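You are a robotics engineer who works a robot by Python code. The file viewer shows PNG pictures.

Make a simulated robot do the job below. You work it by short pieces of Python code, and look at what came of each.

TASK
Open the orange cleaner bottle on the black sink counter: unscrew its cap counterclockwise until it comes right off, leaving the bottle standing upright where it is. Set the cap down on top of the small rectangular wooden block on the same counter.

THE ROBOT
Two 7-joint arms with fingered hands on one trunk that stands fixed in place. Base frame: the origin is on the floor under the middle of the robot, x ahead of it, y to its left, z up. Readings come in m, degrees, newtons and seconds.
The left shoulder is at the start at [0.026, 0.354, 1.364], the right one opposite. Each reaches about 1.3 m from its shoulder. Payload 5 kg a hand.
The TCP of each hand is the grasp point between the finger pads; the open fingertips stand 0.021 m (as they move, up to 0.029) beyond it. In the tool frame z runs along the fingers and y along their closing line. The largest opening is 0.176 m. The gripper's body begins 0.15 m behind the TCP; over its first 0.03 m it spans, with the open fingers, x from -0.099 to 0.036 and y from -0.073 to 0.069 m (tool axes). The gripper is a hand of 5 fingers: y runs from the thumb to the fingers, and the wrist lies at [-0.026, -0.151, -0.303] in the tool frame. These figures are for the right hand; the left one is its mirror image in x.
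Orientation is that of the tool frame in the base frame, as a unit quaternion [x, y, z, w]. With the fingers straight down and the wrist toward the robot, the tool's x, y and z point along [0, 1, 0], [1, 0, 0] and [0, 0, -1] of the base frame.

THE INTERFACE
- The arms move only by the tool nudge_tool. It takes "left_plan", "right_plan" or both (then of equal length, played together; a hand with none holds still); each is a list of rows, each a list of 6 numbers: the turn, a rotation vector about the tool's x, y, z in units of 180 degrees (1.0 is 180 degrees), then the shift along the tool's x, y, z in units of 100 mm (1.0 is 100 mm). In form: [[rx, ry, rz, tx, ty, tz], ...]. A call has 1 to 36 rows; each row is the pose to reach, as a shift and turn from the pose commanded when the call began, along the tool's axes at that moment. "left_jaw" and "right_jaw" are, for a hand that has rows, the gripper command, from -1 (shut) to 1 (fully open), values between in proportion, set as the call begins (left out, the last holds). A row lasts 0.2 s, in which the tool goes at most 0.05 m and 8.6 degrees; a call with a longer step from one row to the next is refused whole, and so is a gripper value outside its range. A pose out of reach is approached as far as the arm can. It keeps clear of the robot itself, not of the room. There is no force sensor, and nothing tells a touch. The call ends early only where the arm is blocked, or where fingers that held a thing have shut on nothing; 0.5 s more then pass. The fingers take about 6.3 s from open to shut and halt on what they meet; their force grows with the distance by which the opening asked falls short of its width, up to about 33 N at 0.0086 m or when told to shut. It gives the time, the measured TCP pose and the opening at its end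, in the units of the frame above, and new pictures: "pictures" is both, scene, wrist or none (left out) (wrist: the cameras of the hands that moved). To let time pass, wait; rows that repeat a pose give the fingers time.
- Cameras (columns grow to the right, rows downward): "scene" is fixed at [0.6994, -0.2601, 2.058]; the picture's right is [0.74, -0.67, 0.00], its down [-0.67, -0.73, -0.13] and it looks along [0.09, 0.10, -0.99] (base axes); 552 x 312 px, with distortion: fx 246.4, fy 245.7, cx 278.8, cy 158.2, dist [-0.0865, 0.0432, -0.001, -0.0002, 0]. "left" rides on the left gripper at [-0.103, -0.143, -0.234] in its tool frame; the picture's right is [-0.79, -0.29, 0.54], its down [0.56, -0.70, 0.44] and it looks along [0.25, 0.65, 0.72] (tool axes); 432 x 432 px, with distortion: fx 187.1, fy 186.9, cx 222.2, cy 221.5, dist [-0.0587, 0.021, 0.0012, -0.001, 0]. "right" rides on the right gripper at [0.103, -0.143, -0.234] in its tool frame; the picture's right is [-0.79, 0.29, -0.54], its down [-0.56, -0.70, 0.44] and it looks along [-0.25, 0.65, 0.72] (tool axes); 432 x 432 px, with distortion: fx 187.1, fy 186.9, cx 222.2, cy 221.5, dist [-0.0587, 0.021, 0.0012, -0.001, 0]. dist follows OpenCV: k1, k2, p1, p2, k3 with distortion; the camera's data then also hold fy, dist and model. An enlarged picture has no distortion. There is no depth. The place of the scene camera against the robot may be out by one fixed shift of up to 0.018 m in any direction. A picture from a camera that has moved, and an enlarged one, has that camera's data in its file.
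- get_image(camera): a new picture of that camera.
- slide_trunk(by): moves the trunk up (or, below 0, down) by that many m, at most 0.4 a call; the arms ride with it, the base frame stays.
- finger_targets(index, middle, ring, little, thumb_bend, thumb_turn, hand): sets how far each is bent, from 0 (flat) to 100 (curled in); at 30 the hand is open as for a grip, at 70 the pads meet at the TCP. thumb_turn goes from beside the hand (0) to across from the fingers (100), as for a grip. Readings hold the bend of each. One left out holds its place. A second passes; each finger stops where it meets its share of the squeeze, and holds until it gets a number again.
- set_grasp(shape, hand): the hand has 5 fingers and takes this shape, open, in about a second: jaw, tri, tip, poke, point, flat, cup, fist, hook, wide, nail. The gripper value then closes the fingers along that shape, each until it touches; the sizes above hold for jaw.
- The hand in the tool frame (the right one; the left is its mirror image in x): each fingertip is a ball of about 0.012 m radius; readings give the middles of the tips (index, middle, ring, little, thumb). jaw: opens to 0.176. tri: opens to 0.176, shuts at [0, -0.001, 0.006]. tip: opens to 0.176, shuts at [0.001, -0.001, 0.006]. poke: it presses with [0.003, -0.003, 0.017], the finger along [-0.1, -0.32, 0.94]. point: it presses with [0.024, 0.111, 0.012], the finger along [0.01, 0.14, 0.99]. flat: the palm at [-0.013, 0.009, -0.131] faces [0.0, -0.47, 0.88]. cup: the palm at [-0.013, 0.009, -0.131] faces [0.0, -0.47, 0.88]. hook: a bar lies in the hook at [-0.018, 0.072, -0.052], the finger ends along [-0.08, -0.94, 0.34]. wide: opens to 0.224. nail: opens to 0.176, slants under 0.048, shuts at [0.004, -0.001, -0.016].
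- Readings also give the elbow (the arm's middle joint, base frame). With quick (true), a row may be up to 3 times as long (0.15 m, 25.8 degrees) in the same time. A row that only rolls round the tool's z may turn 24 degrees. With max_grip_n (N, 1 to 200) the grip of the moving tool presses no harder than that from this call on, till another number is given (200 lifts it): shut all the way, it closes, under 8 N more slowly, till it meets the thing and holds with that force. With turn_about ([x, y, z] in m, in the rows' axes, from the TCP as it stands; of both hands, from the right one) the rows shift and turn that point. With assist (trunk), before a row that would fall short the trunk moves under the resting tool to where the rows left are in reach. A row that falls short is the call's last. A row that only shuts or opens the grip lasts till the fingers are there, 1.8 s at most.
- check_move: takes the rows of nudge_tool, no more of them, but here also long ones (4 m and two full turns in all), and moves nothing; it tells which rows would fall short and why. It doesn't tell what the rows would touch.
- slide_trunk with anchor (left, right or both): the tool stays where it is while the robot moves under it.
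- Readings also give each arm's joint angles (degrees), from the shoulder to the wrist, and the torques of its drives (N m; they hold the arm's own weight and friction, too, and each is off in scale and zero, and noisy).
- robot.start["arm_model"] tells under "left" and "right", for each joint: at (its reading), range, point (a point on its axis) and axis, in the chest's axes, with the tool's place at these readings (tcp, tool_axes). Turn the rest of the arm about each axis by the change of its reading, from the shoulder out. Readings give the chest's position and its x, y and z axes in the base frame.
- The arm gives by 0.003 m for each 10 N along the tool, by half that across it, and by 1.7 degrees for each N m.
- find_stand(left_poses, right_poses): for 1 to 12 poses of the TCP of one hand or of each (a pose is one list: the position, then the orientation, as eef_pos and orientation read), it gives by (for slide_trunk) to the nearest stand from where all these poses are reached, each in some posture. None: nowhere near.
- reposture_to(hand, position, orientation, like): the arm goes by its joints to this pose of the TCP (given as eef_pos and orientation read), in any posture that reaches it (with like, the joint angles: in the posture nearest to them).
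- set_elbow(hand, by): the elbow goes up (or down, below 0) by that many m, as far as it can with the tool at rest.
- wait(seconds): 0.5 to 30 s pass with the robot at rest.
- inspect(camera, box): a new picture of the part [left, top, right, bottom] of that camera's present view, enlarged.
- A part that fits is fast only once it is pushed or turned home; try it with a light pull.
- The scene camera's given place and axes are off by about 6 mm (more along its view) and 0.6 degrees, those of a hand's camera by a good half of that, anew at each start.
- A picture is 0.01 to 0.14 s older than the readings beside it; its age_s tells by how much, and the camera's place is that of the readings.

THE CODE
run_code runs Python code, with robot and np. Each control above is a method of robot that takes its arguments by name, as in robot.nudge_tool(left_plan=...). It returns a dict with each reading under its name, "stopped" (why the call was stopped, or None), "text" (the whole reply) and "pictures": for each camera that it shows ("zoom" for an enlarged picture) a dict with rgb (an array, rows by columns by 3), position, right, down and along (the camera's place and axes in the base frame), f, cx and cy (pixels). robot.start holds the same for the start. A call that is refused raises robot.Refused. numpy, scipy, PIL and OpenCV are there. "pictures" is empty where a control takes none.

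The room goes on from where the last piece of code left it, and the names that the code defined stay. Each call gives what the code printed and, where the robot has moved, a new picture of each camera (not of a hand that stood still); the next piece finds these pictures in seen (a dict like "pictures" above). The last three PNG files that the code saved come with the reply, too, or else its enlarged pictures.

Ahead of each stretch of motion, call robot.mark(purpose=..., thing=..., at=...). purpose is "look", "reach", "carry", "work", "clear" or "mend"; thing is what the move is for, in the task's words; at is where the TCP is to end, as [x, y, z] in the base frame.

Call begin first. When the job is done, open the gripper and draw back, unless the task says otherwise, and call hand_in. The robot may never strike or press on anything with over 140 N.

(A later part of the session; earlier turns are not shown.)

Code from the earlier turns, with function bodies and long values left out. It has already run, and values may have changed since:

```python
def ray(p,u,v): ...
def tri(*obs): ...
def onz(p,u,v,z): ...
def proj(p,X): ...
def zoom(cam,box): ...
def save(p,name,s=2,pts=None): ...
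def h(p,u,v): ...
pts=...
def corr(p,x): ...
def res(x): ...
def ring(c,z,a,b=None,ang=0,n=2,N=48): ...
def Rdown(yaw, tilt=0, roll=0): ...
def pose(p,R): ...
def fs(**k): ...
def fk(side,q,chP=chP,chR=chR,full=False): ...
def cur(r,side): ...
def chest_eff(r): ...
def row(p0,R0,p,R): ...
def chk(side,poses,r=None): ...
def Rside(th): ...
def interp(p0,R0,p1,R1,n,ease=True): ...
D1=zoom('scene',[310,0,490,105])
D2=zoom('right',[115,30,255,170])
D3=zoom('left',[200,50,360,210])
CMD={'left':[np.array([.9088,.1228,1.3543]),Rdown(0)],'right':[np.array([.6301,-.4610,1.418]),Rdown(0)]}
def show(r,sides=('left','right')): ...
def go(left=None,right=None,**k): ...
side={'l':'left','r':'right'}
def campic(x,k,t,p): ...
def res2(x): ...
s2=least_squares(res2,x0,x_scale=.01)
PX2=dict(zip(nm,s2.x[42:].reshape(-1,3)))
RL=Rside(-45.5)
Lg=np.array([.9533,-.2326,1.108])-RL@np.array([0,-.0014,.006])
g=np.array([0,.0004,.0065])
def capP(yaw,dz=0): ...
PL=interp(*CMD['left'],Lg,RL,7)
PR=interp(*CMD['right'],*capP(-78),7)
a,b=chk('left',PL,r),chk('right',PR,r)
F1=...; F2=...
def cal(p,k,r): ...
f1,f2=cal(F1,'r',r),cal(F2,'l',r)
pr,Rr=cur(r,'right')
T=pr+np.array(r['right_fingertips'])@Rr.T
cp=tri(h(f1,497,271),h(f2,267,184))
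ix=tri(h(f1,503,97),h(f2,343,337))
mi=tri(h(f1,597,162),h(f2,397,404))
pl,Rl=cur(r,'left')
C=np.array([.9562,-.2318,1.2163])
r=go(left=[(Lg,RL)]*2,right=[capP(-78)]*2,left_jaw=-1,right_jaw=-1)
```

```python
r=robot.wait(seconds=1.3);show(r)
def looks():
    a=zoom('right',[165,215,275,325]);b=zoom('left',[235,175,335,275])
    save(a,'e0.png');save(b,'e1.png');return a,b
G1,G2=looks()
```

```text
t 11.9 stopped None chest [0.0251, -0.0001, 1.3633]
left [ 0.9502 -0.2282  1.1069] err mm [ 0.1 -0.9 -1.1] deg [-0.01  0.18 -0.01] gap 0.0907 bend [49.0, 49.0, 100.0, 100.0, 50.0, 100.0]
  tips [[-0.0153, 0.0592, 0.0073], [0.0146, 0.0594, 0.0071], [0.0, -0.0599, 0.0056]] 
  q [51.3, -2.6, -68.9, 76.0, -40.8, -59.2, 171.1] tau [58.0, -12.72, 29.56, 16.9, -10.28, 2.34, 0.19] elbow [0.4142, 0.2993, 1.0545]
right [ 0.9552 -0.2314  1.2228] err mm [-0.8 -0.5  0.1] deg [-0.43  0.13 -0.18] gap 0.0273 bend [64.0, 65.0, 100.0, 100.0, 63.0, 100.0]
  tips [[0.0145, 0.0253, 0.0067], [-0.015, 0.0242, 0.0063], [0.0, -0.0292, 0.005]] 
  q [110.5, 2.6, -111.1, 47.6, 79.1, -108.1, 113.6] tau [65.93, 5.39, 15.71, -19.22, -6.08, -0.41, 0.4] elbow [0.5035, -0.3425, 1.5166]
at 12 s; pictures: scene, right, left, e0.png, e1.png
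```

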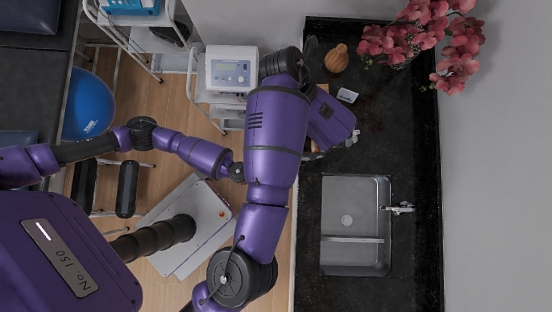

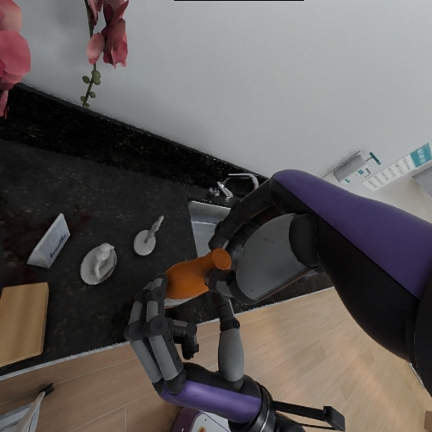

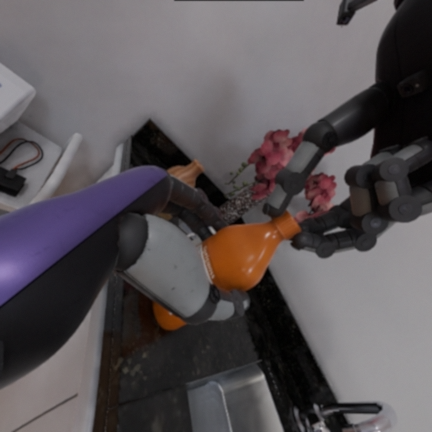

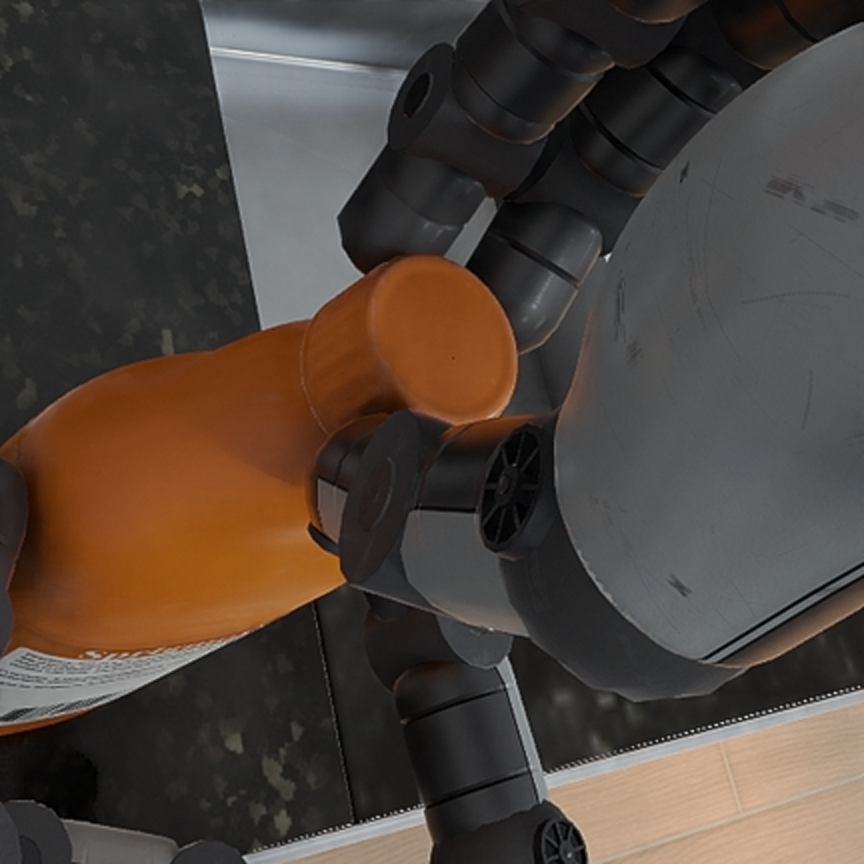

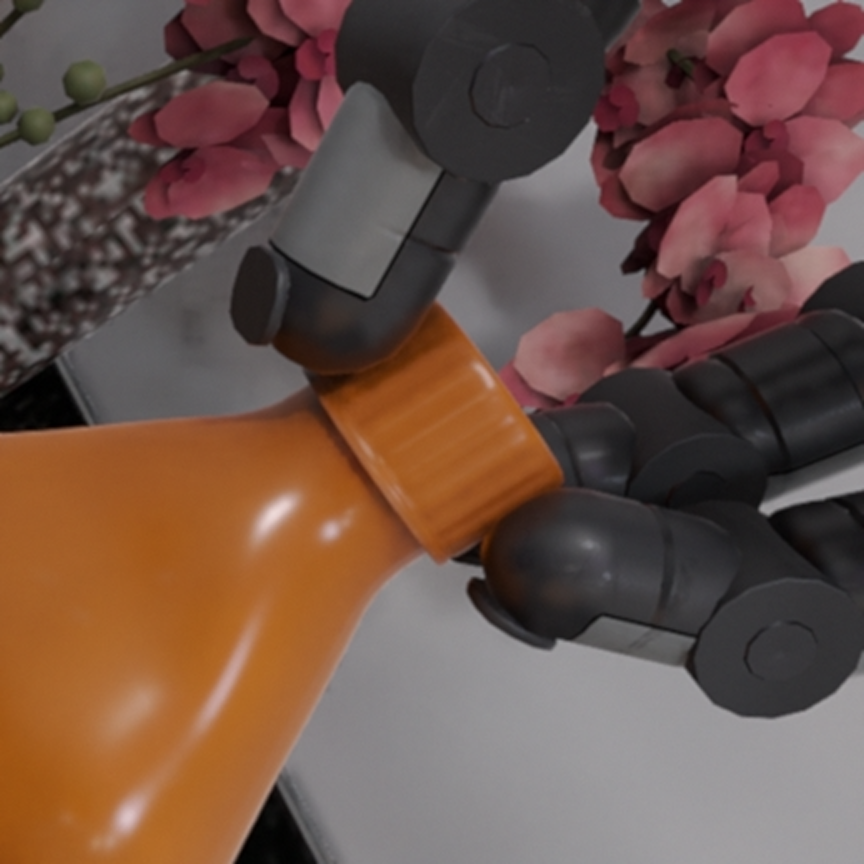

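```python
robot.mark(purpose='work',thing='cap of the orange cleaner bottle',at=capP(85)[0].tolist())
def arc(y0,y1,z0,z1):
    n=int(np.ceil(abs(y1-y0)/8.3));return [capP(y0+(y1-y0)*i/n,z0+(z1-z0)*i/n) for i in range(1,n+1)]
r=go(right=arc(-78,-29,0,.0005))
H1,H2=looks()
```

```text
["right joints allow a turn about the tool's z of: [70.0, -120.0]"]
t 13.6 stopped None chest [0.0253, 0.0004, 1.3631]
left [ 0.9521 -0.2289  1.1091] err mm [ 2.  -1.6  1.1] deg [-0.04  0.11  0.17] gap 0.0899 bend [49.0, 49.0, 100.0, 100.0, 50.0, 100.0]
  tips [[-0.0153, 0.0575, 0.0069], [0.016, 0.0574, 0.0067], [0.0, -0.0599, 0.0056]] 
  q [51.3, -2.8, -69.0, 75.8, -41.0, -59.5, 171.2] tau [59.69, -12.19, 29.4, 15.82, -9.77, 1.39, 0.34] elbow [0.4147, 0.2972, 1.0547]
right [ 0.9554 -0.2309  1.223 ] err mm [ 0.   0.4 -0.2] deg [-0.83 -0.06  0.27] gap 0.0265 bend [65.0, 64.0, 100.0, 100.0, 63.0, 100.0]
  tips [[0.0161, 0.0226, 0.0065], [-0.0163, 0.0258, 0.0072], [-0.0055, -0.0278, 0.0057]] 
  q [116.2, 22.6, -110.0, 81.0, 70.8, -80.6, 87.7] tau [62.74, 5.14, 28.16, -20.45, -7.19, 1.04, 0.34] elbow [0.4623, -0.5149, 1.5518]
at 14 s; pictures: scene, right, e0.png, e1.png
```

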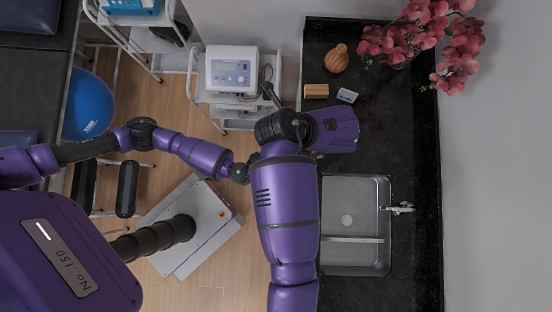

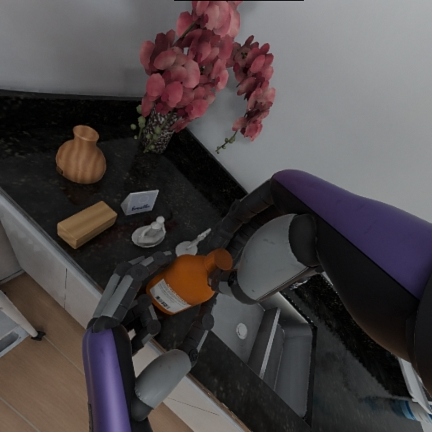

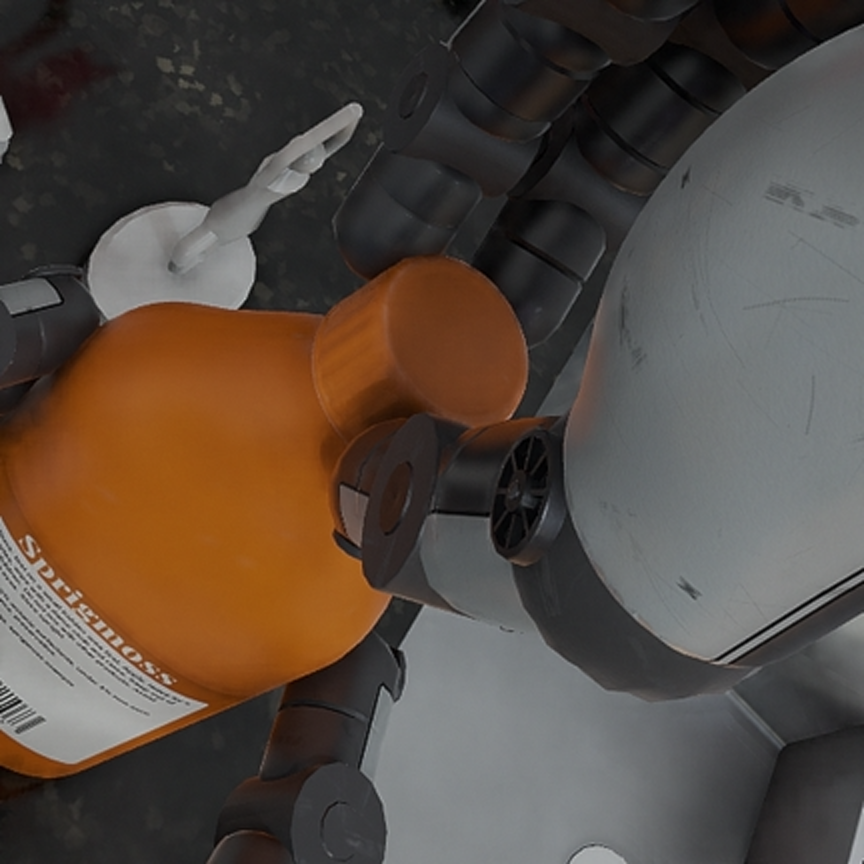

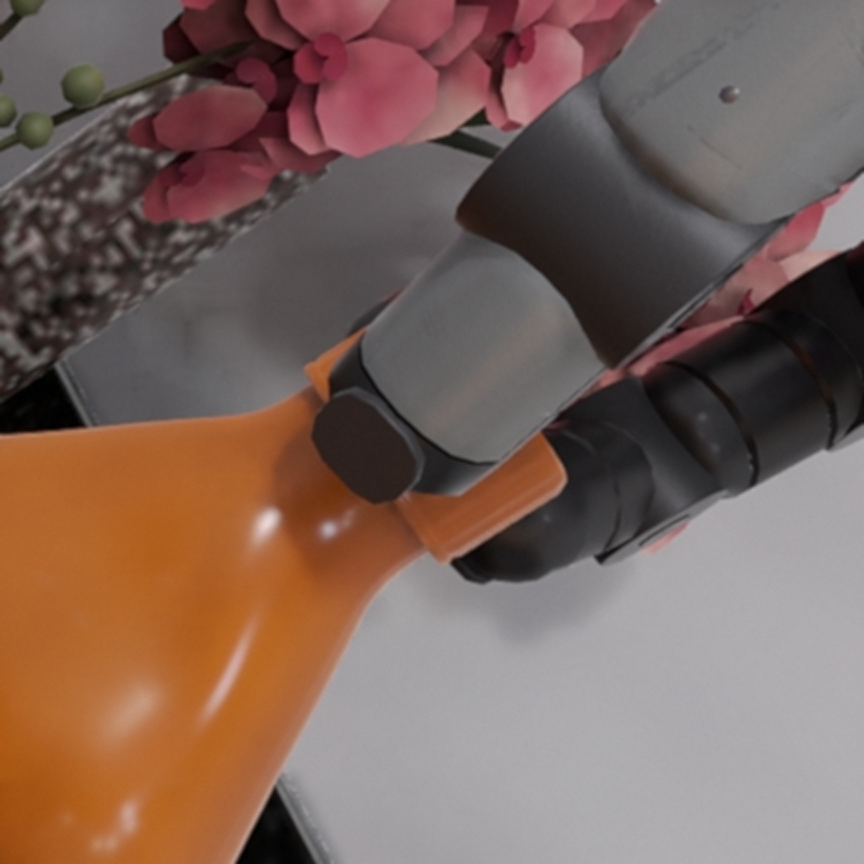

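```python
C0=C.copy()
def Cof(yaw): return np.array([np.interp(yaw,[-78,-20,85],[.9560,.9552,.9545]),np.interp(yaw,[-78,-20,85],[-.2320,-.2336,-.2336]),1.2163])
def capP(yaw,dz=0):
    R=Rdown(yaw,5);return (Cof(yaw)+[0,0,dz]-R@g,R)
def ctr(r):
    t=np.array(r['right_fingertips'])[[0,1,4],:2];c=np.linalg.solve(2*(t[1:]-t[0]),(t[1:]**2).sum(1)-(t[0]**2).sum());return c,np.linalg.norm(t[0]-c)
P=arc(-29,85,.0005,.0018);a=chk('right',P,r);print(a)
if a=='every row is in reach':
    r=go(right=P);print(ctr(r));I1,I2=looks()
```

```text
every row is in reach
["right joints allow a turn about the tool's z of: [180.0, 0.0]"]
t 16.9 stopped None chest [0.0258, -0.0001, 1.3632]
left [ 0.9489 -0.2288  1.1086] err mm [-1.2 -1.5  0.6] deg [ 0.19 -0.17  0.02] gap 0.0896 bend [49.0, 49.0, 100.0, 100.0, 50.0, 100.0]
  tips [[-0.0153, 0.0575, 0.0069], [0.016, 0.0574, 0.0067], [0.0, -0.0599, 0.0056]] 
  q [51.3, -2.6, -69.0, 76.1, -41.1, -59.4, 171.1] tau [57.01, -10.41, 30.21, 13.95, -9.5, 1.03, 0.26] elbow [0.4158, 0.2952, 1.0535]
right [ 0.9525 -0.2359  1.2236] err mm [-1.9 -1.3 -0.9] deg [0.28 0.07 0.53] gap 0.0266 bend [64.0, 64.0, 100.0, 100.0, 63.0, 100.0]
  tips [[0.0152, 0.0244, 0.0067], [-0.0155, 0.0251, 0.0058], [-0.0004, -0.0286, 0.0045]] 
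  q [98.0, 21.4, -78.5, 37.4, 121.6, -86.1, -66.6] tau [68.35, 1.69, 22.16, 4.16, 5.57, 1.92, 0.31] elbow [0.5019, -0.5003, 1.4269]
(array([-0.0007,  0.0003]), np.float64(0.028888086898695035))
at 17 s; pictures: scene, right, e0.png, e1.png
```

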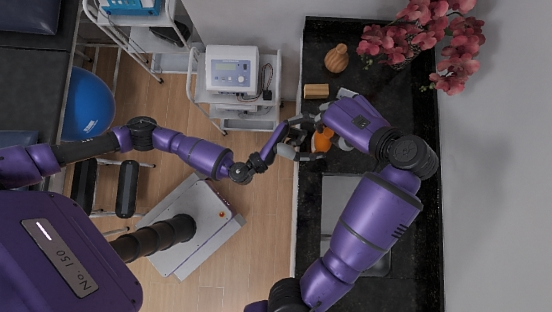

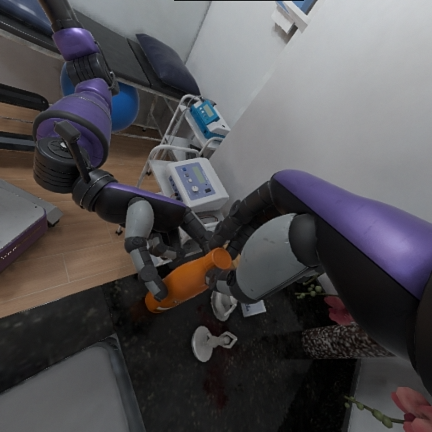

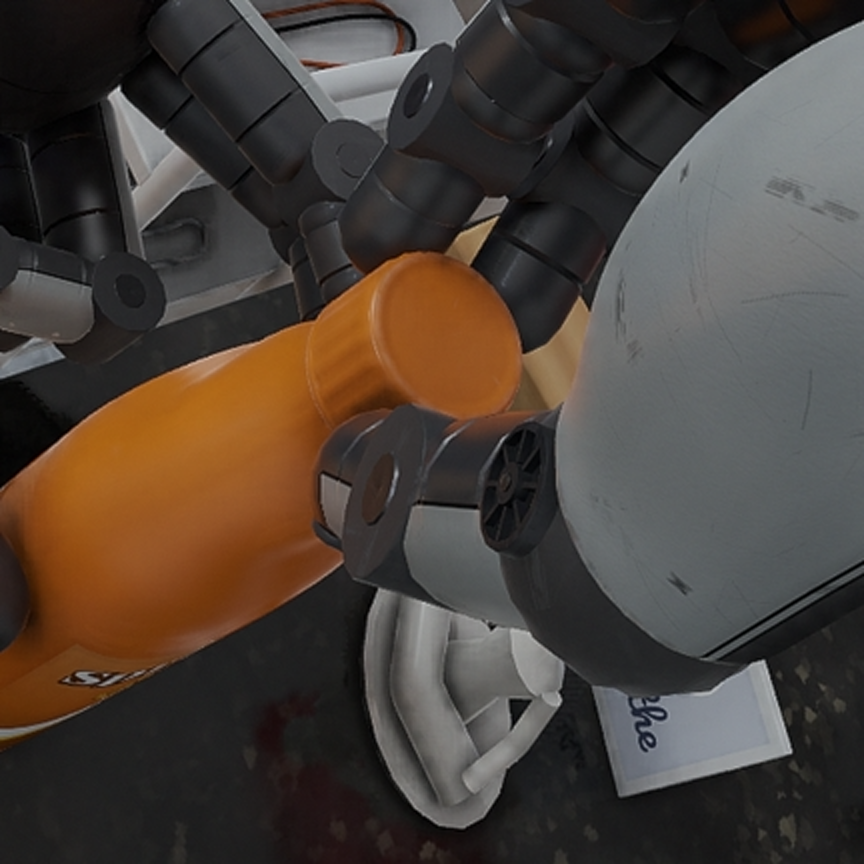

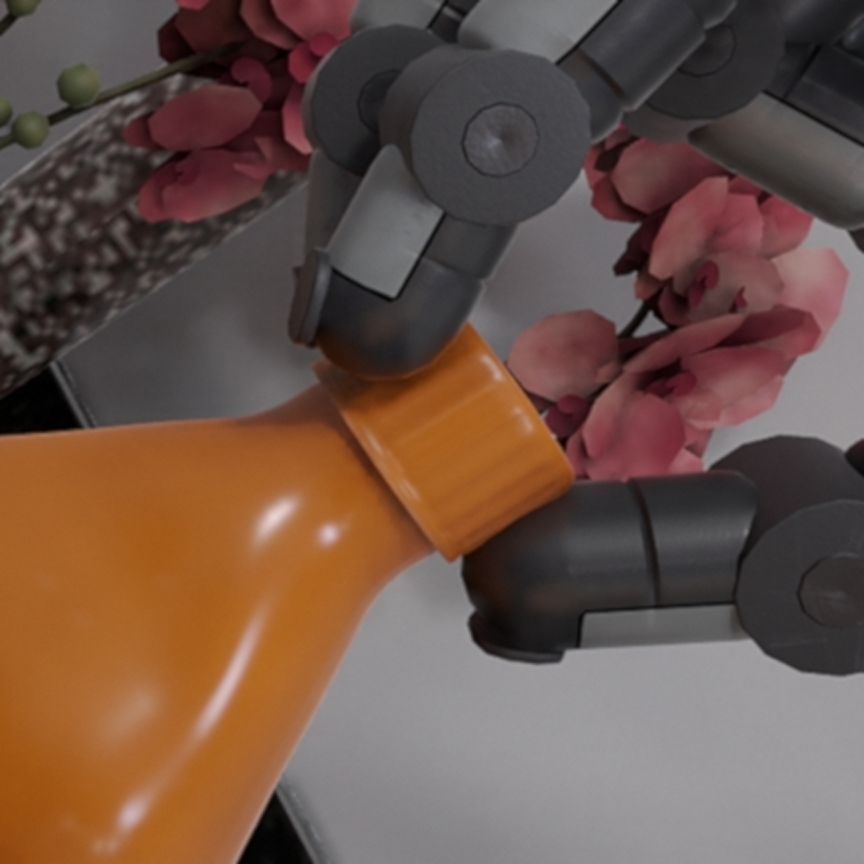

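```python
robot.mark(purpose='work',thing='cap of the orange cleaner bottle',at=capP(-78,.002)[0].tolist())
P=[tuple(CMD['right'])]+arc(85,-78,.0018,.0025);a=chk('right',P,r);print(a)
if a=='every row is in reach':
    r=go(right=P,right_jaw=-.40)
    J1,J2=looks()
```

```text
every row is in reach
["right joints allow a turn about the tool's z of: [10.0, -160.0]"]
t 22.4 stopped None chest [0.0253, -0.0006, 1.3648]
left [ 0.9505 -0.2288  1.1076] err mm [ 0.4 -1.5 -0.4] deg [0.   0.   0.06] gap 0.0893 bend [49.0, 49.0, 100.0, 100.0, 50.0, 100.0]
  tips [[-0.0153, 0.0575, 0.0069], [0.0143, 0.0576, 0.0071], [0.0, -0.0599, 0.0056]] 
  q [51.3, -2.6, -69.0, 76.0, -40.9, -59.3, 171.1] tau [57.96, -11.14, 28.56, 16.01, -9.68, 2.08, 0.07] elbow [0.4165, 0.297, 1.0537]
right [ 0.9544 -0.2322  1.2262] err mm [-1.4 -1.1  1. ] deg [-0.02  0.62 -0.42] gap 0.0539 bend [57.0, 58.0, 95.0, 96.0, 57.0, 100.0]
  tips [[0.0166, 0.0393, 0.0071], [-0.0152, 0.0388, 0.0066], [-0.0004, -0.0409, 0.0042]] 
  q [110.9, 2.2, -112.1, 46.7, 80.4, -107.8, 113.2] tau [65.73, 6.1, 14.74, -20.38, -5.93, -0.91, 0.18] elbow [0.5009, -0.3381, 1.5183]
at 22 s; pictures: scene, right, e0.png, e1.png
```

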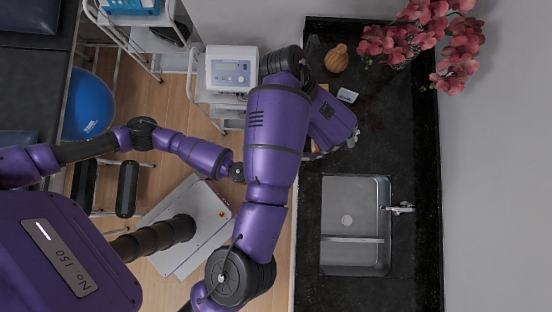

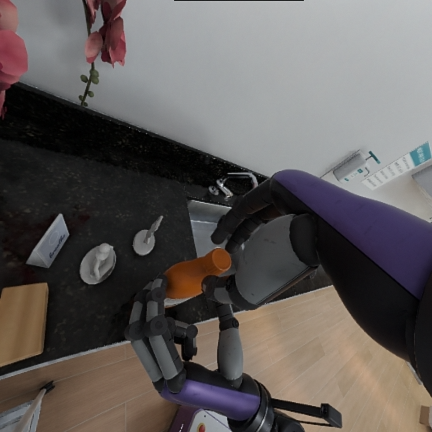

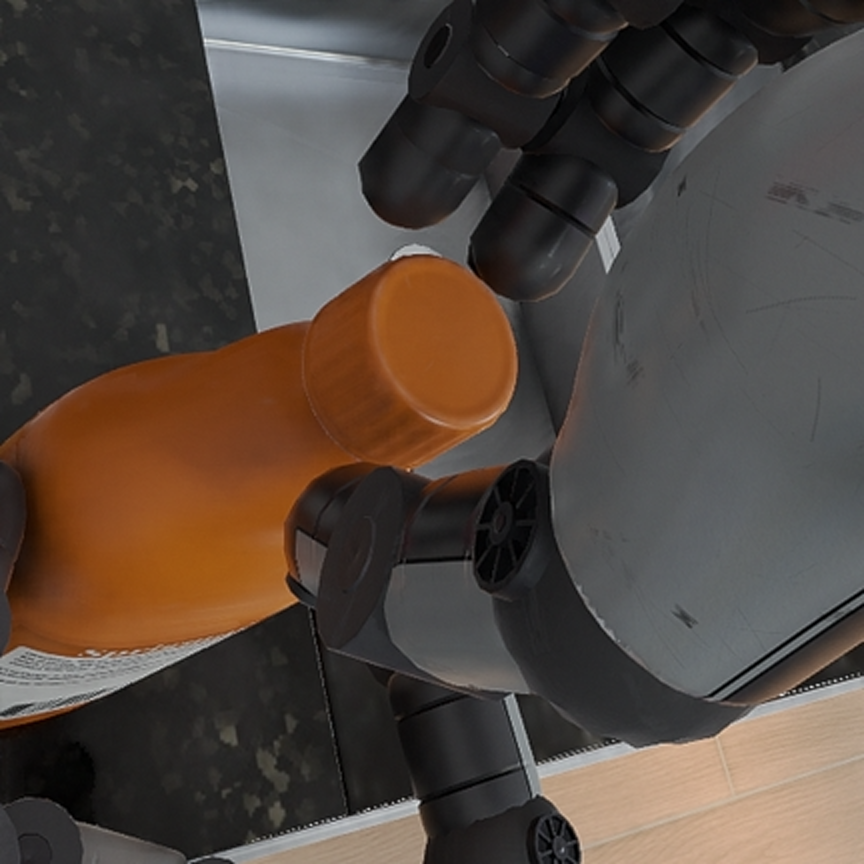

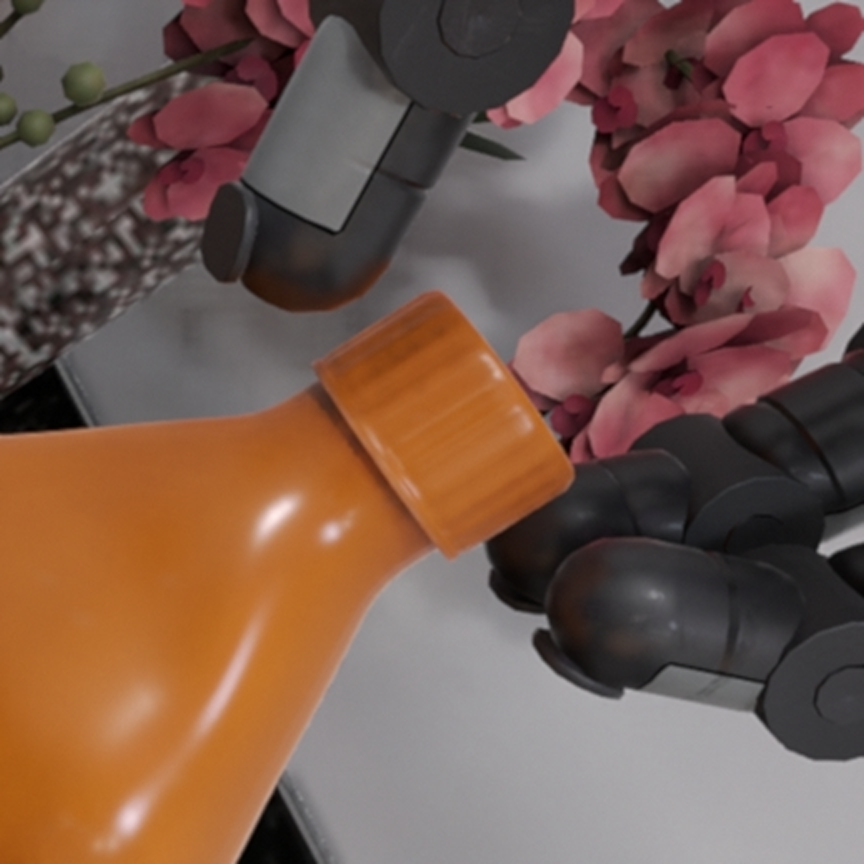

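```python
robot.mark(purpose='work',thing='cap of the orange cleaner bottle',at=capP(85,.0048)[0].tolist())
P=[tuple(CMD['right'])]+arc(-78,85,.0025,.0048);a=chk('right',P,r);print(a)
if a=='every row is in reach':
    r=go(right=P,right_jaw=-1);print(ctr(r))
    K1,K2=looks()
```

```text
every row is in reach
["right joints allow a turn about the tool's z of: [180.0, 0.0]"]
t 28.6 stopped None chest [0.0264, 0.0002, 1.366]
left [ 0.9506 -0.2288  1.1074] err mm [ 0.5 -1.5 -0.6] deg [0.21 0.09 0.06] gap 0.0892 bend [49.0, 49.0, 100.0, 100.0, 50.0, 100.0]
  tips [[-0.0153, 0.0575, 0.0069], [0.0143, 0.0576, 0.0071], [0.0, -0.0599, 0.0056]] 
  q [51.2, -2.6, -69.1, 75.8, -41.2, -59.2, 171.3] tau [58.16, -11.71, 29.59, 16.52, -9.73, 1.49, 0.13] elbow [0.4152, 0.2965, 1.0536]
right [ 0.9522 -0.2356  1.2273] err mm [-2.2 -1.  -0.2] deg [0.05 0.09 0.18] gap 0.0308 bend [64.0, 64.0, 100.0, 100.0, 63.0, 100.0]
  tips [[0.0147, 0.0254, 0.0067], [-0.0151, 0.0266, 0.0062], [-0.0013, -0.0293, 0.0041]] 
  q [98.2, 21.4, -79.3, 37.5, 122.0, -85.8, -66.3] tau [67.9, 1.43, 22.29, 3.04, 5.66, 2.09, 0.32] elbow [0.4983, -0.5044, 1.4297]
(array([-0.0012,  0.0004]), np.float64(0.02967024558713368))
at 29 s; pictures: scene, right, e0.png, e1.png
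```

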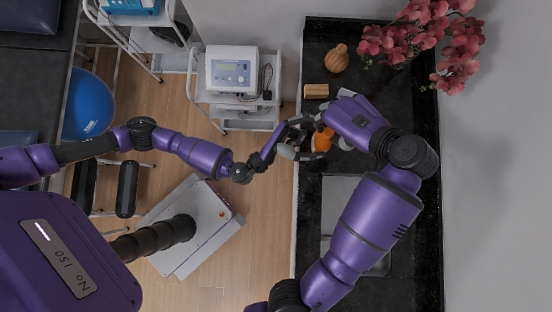

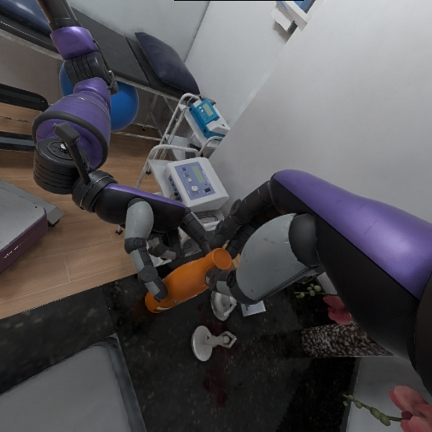

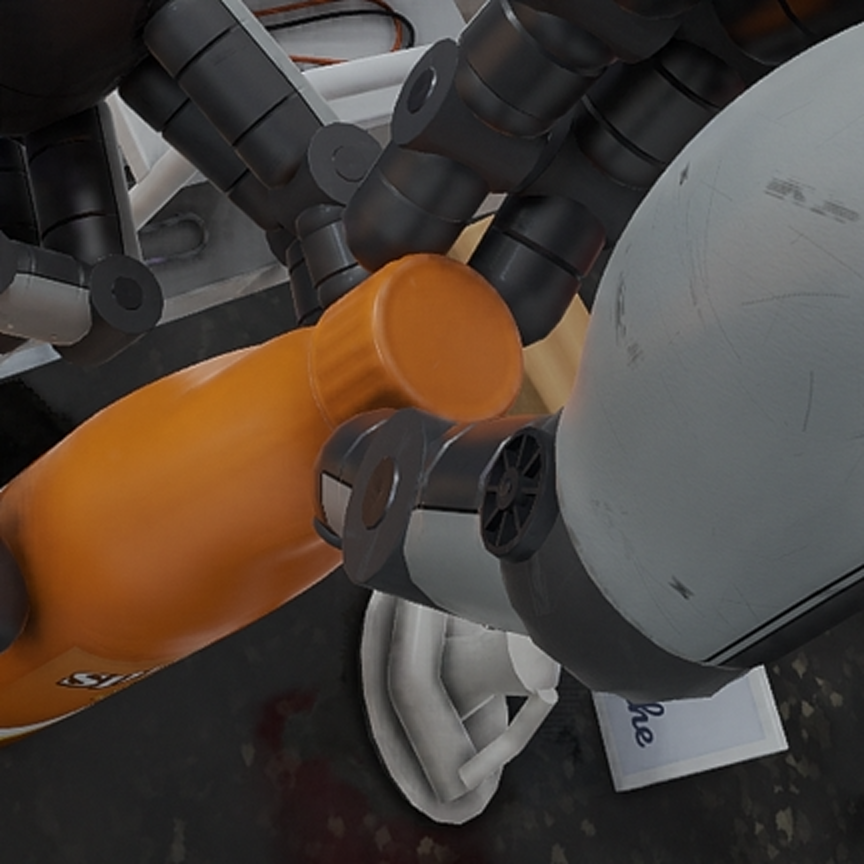

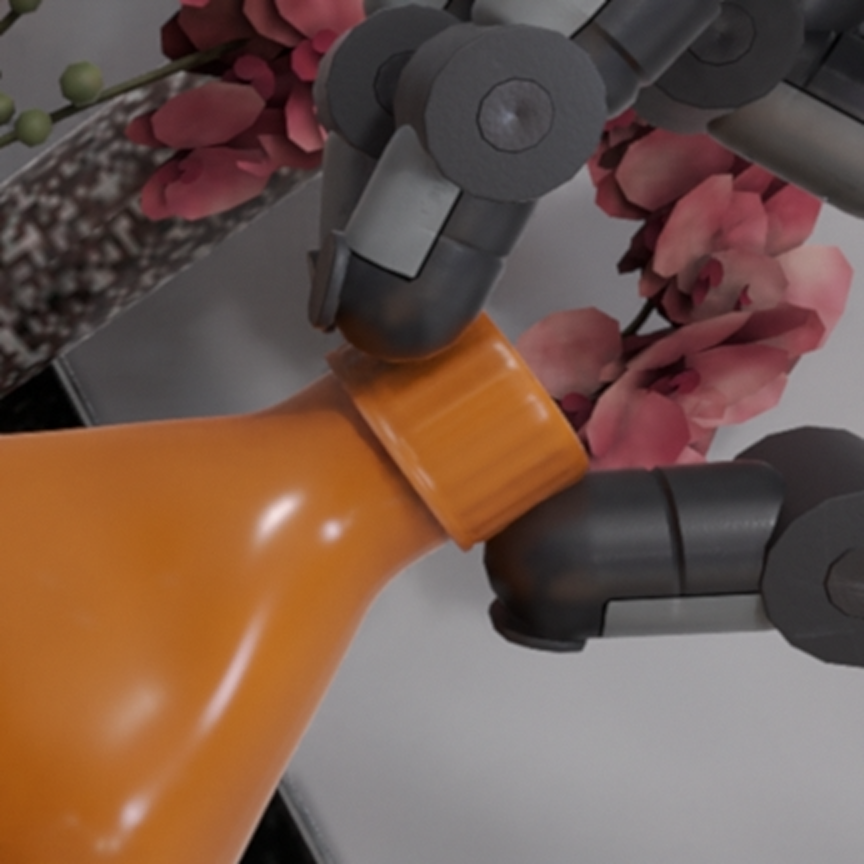

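```python
robot.mark(purpose='work',thing='cap of the orange cleaner bottle',at=capP(85,.009)[0].tolist())
r=go(right=[capP(85,.0068),capP(85,.0088)]);print(ctr(r))
L1,L2=looks()
```

```text
["right joints allow a turn about the tool's z of: [180.0, 0.0]"]
t 29.4 stopped None chest [0.0263, -0.0001, 1.366]
left [ 0.9505 -0.2289  1.1074] err mm [ 0.4 -1.6 -0.6] deg [0.21 0.09 0.06] gap 0.0892 bend [49.0, 49.0, 100.0, 100.0, 50.0, 100.0]
  tips [[-0.0153, 0.0575, 0.0069], [0.0143, 0.0576, 0.0071], [0.0, -0.0599, 0.0056]] 
  q [51.2, -2.6, -69.1, 75.8, -41.2, -59.2, 171.3] tau [59.23, -11.93, 30.03, 15.28, -9.91, 1.76, 0.55] elbow [0.4152, 0.2965, 1.0536]
right [ 0.9533 -0.236   1.2317] err mm [-1.1 -1.4  0.2] deg [-0.18  0.11  0.07] gap 0.0308 bend [64.0, 64.0, 100.0, 100.0, 63.0, 100.0]
  tips [[0.0147, 0.0254, 0.0067], [-0.0151, 0.0266, 0.0062], [-0.0013, -0.0293, 0.0041]] 
  q [98.5, 21.2, -79.3, 37.2, 121.9, -86.2, -66.1] tau [67.09, 1.6, 22.42, 2.26, 5.44, 2.39, 0.18] elbow [0.4987, -0.5014, 1.4313]
(array([-0.0012,  0.0004]), np.float64(0.02967024558713368))
at 29 s; pictures: scene, right, e0.png, e1.png
```

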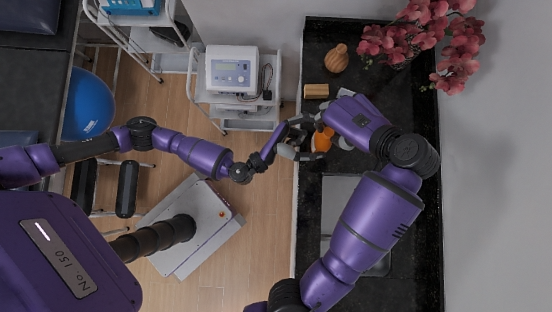

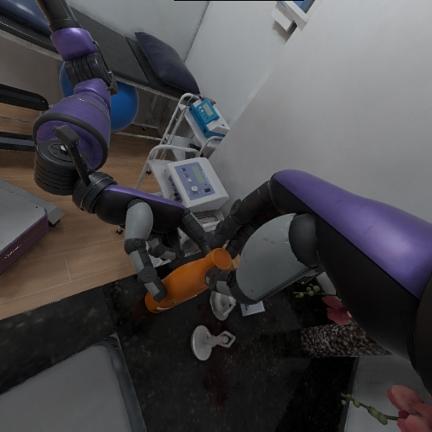

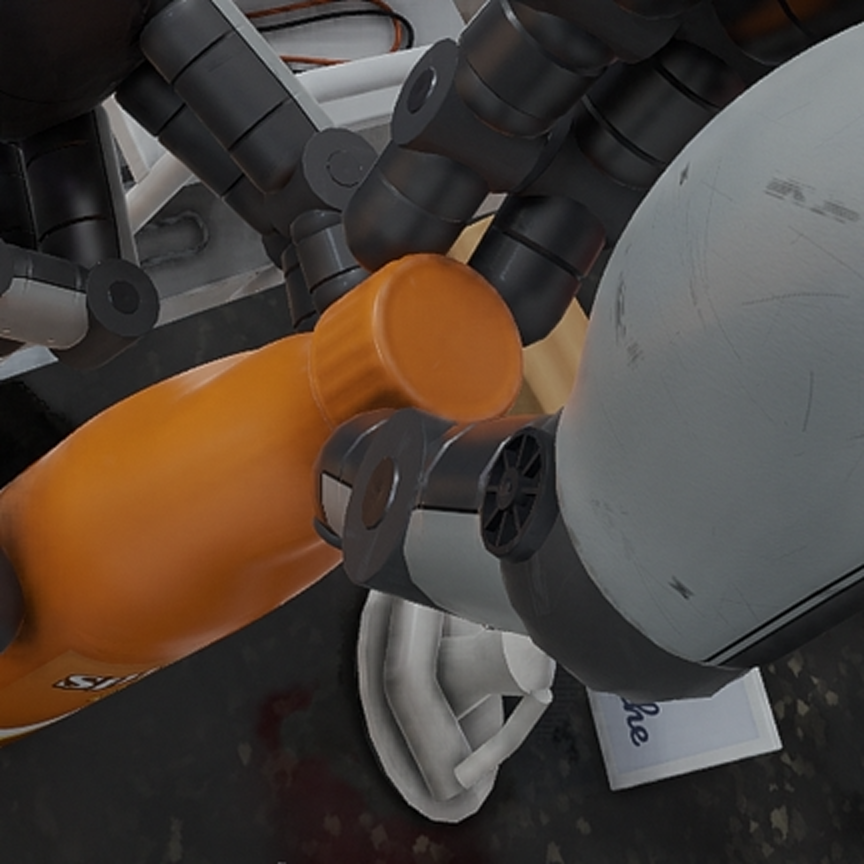

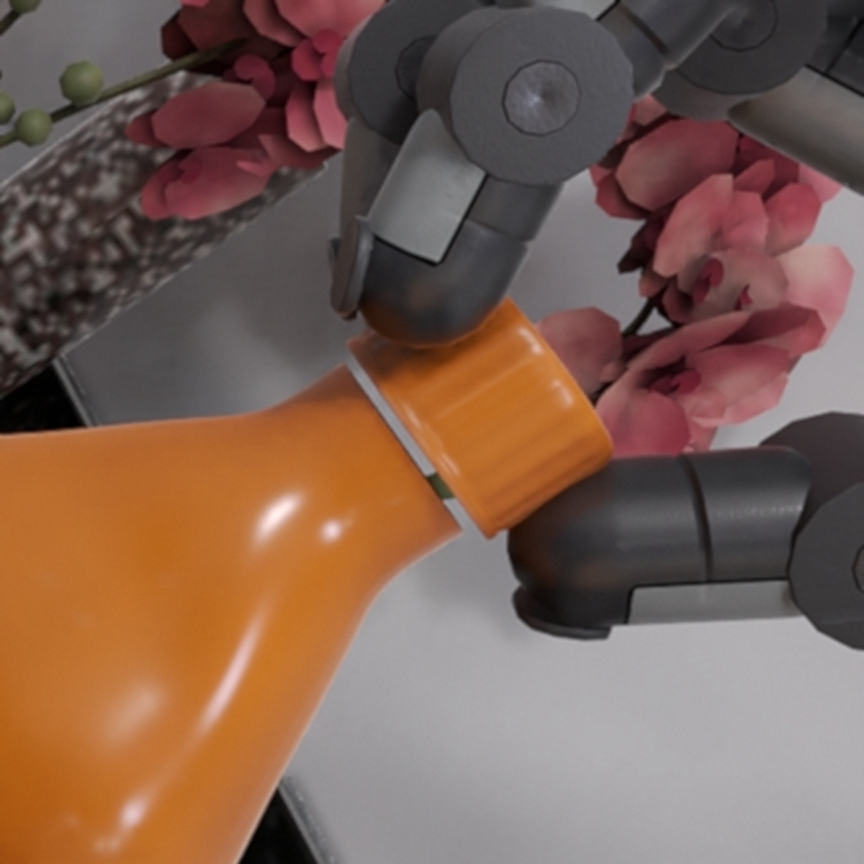

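```python
l1,l2=cal(L1,'r',r),cal(L2,'l',r);pr,Rr=cur(r,'right')
top=tri(h(l1,449,338),h(l2,548,357));print('top',top,top[0]-pr)
o,d=ray(*h(l2,418,441));t=((top[0]-o)[:2]@d[:2])/(d[:2]@d[:2]);print('bottom',o+t*d-pr)
for n,o in {'bud3':[(320,360),(334,539),(408,549)],'bud4':[(306,334),(321,491),(382,536)],'petalL':[(330,272),(365,350),(352,388)],'petalR':[(394,303),(420,388),(401,325)],'petalLow':[(312,312),(343,412),(375,450)],'petalR2':[(475,255),(482,345),(478,232)]}.items():
    print(n,tri(*[h(campic(s2.x,k,0,p),*uv) for k,p,uv in zip('srl',(D1,D2,D3),o)]))
blk=np.mean([PX2[k] for k in('blkTA','blkTB','blkTC','blkTD')],0);print(blk)
ul=np.array([np.cos(np.radians(139.5)),np.sin(np.radians(139.5)),0]);uw=np.array([-ul[1],ul[0],0])
for off in(0,.012):
  for yaw in(10,20,30,40):
    R=Rdown(yaw,5);T=blk+ul*off+uw*.002+[0,0,.018]
    print(off,yaw,chk('right',[(T+[-.05,0,.2],R),(T,R),(T-[0,0,.008],R)],r)[:110])
```

```text
top (array([ 0.9522, -0.2338,  1.2363]), [0.0002, 0.0002]) [-0.0011  0.0022  0.0046]
bottom [-0.0011  0.0022 -0.0195]
bud3 (array([ 1.2913, -0.1063,  1.1371]), [0.001, 0.0009, 0.0011])
bud4 (array([ 1.2741, -0.0921,  1.1725]), [0.0013, 0.0002, 0.0014])
petalL (array([ 1.2302, -0.1003,  1.2947]), [0.0015, 0.0019, 0.0009])
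petalR (array([ 1.2438, -0.1368,  1.2945]), [0.0015, 0.0004, 0.0019])
petalLow (array([ 1.235 , -0.1002,  1.2521]), [0.002, 0.0008, 0.0025])
petalR2 (array([ 1.2421, -0.1643,  1.3352]), [0.0195, 0.0068, 0.0255])
[ 1.1146 -0.0528  1.0207]
0 10 every row is in reach
0 20 every row is in reach
0 30 right hand would fall short: row 3 (row 3: the arm is stretched; short by 0.008 m and 0.0 degrees; the last po
0 40 right hand would fall short: row 2, 3 (row 2: the arm is stretched; short by 0.071 m and 0.0 degrees; no clear
0.012 10 every row is in reach
0.012 20 every row is in reach
0.012 30 every row is in reach
0.012 40 right hand would fall short: row 2, 3 (row 2: the arm is stretched; short by 0.036 m and 0.0 degrees; the last
at 29 s; pictures: scene
```

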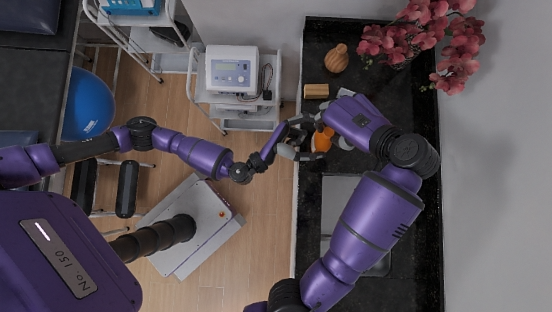

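```python
from scipy.interpolate import PchipInterpolator
TB=blk+ul*.010+uw*.002
p0=CMD['right'][0]
W=np.array([[*p0,85],[p0[0],p0[1]+.003,1.262,81],[.995,-.15,1.272,54],[1.05,-.062,1.20,27],[1.092,-.049,1.11,20],[TB[0],TB[1],1.068,20]])
sp=PchipInterpolator([0,2.5,7,12,16,20],W)
PR=[(w[:3],Rdown(w[3],5)) for w in sp(np.arange(1,21))]
Lb=Lg-RL[:,2]*.14
PL=[(Lg,RL)]*7+interp(Lg,RL,Lb,RL,8)+[(Lb,RL)]*5
a,b=chk('left',PL,r),chk('right',PR,r);print(a,b)
if a==b=='every row is in reach':
    robot.mark(purpose='carry',thing='cap, to the small rectangular wooden block',at=[float(TB[0]),float(TB[1]),1.041])
    r=go(left=PL,right=PR,left_jaw=.6)
    M1=zoom('right',[155,215,275,335]);save(M1,'e0.png')
    M2=zoom('scene',[285,65,375,165]);save(M2,'e1.png')
```

```text
every row is in reach every row is in reach
["left joints allow a turn about the tool's z of: [350.0, -110.0]", "right joints allow a turn about the tool's z of: [40.0, -10.0]"]
t 34.3 stopped None chest [0.0252, 0.0004, 1.3639]
left [ 0.8509 -0.128   1.1073] err mm [-1.1 -0.5 -0.7] deg [0.03 0.07 0.09] gap 0.144 bend [38.0, 38.0, 95.0, 96.0, 37.0, 98.0]
  tips [[-0.0152, 0.0834, 0.0062], [0.0149, 0.0828, 0.0065], [-0.0002, -0.0852, 0.0061]] 
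  q [40.7, 9.5, -65.7, 100.1, -42.0, -64.3, 162.4] tau [49.1, -7.29, 27.73, 18.88, -9.83, 3.45, -0.04] elbow [0.3541, 0.4031, 0.9867]
right [ 1.1033 -0.0495  1.0682] err mm [-2.4 -1.7  0.2] deg [-0.51  0.22 -0.04] gap 0.0316 bend [64.0, 64.0, 100.0, 100.0, 63.0, 100.0]
  tips [[0.0163, 0.0246, 0.0063], [-0.0151, 0.0266, 0.0062], [0.0021, -0.029, 0.0047]] 
  q [97.3, 4.3, -106.5, 39.4, 92.5, -43.8, 19.7] tau [71.36, 4.51, 20.62, -15.58, -1.71, 5.05, 0.37] elbow [0.5262, -0.3563, 1.4031]
at 34 s; pictures: scene, right, left, e0.png, e1.png
```

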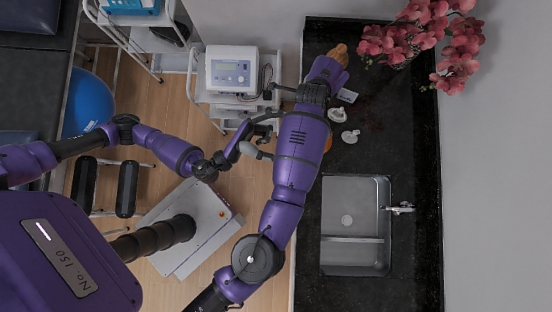

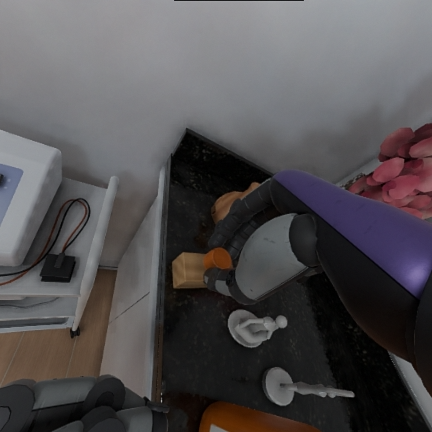

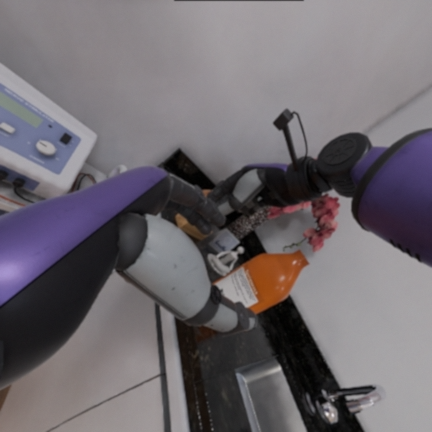

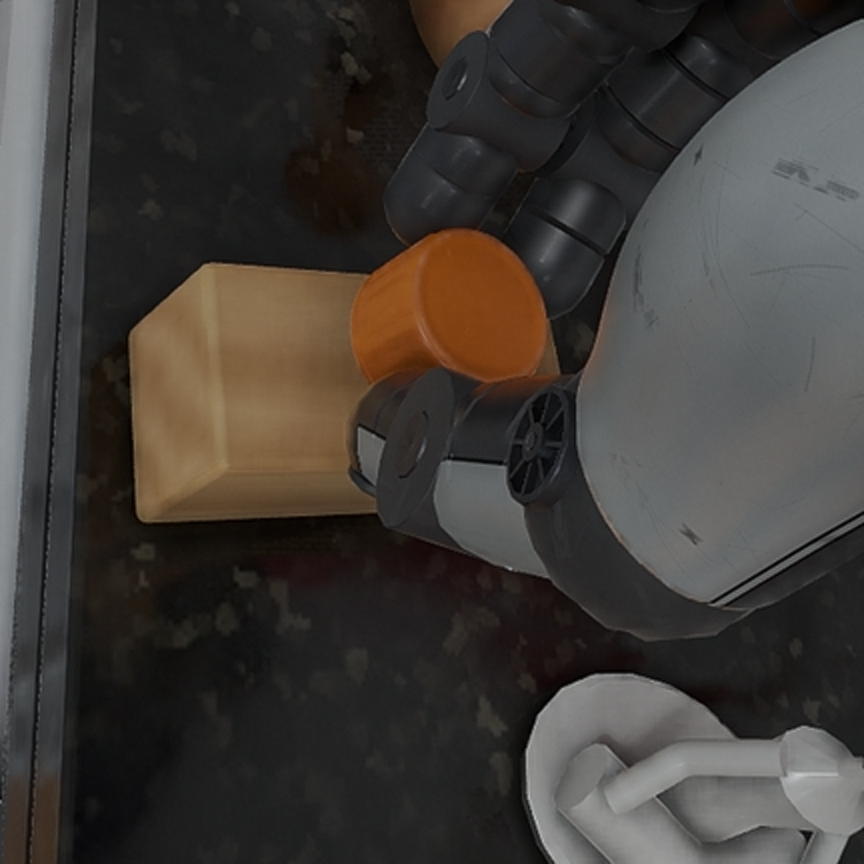

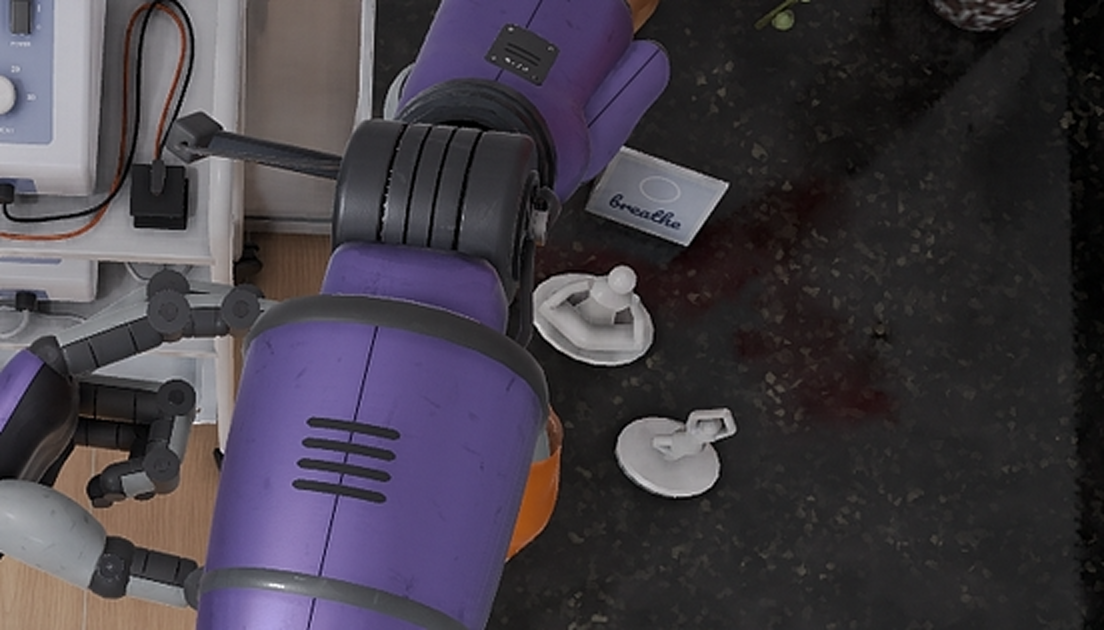

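```python
rM=r
M3=zoom('right',[240,300,360,420]);save(M3,'e0.png')
M4=zoom('left',[165,180,265,280]);save(M4,'e1.png')
m1=cal(M1,'r',r)
for n,uv in {'blkTA':(210,263),'blkTD':(225,470),'blkBD':(139,523)}.items():
    print(n,proj(m1,PX2[n])*2+.5,uv,PX2[n],tri(h(m1,*uv),*[h(campic(s2.x,k,0,p),u,v) for k,p,u,v in pts[n]]))
```

```text
blkTA [[203.5539 262.9886]] (210, 263) [ 1.0915 -0.0004  1.0203] (array([ 1.0912, -0.0008,  1.0213]), [0.0011, 0.0002, 0.0007, 0.0004])
blkTD [[223.9984 471.0694]] (225, 470) [ 1.059  -0.0382  1.0218] (array([ 1.0591, -0.0381,  1.0219]), [0.0002, 0.0005, 0.0003, 0.0004])
blkBD [[136.2953 520.2042]] (139, 523) [ 1.0598 -0.0367  0.9732] (array([ 1.0594, -0.0371,  0.9742]), [0.0006, 0.0001, 0.0002, 0.0008])
at 34 s; pictures: e0.png, e1.png
```

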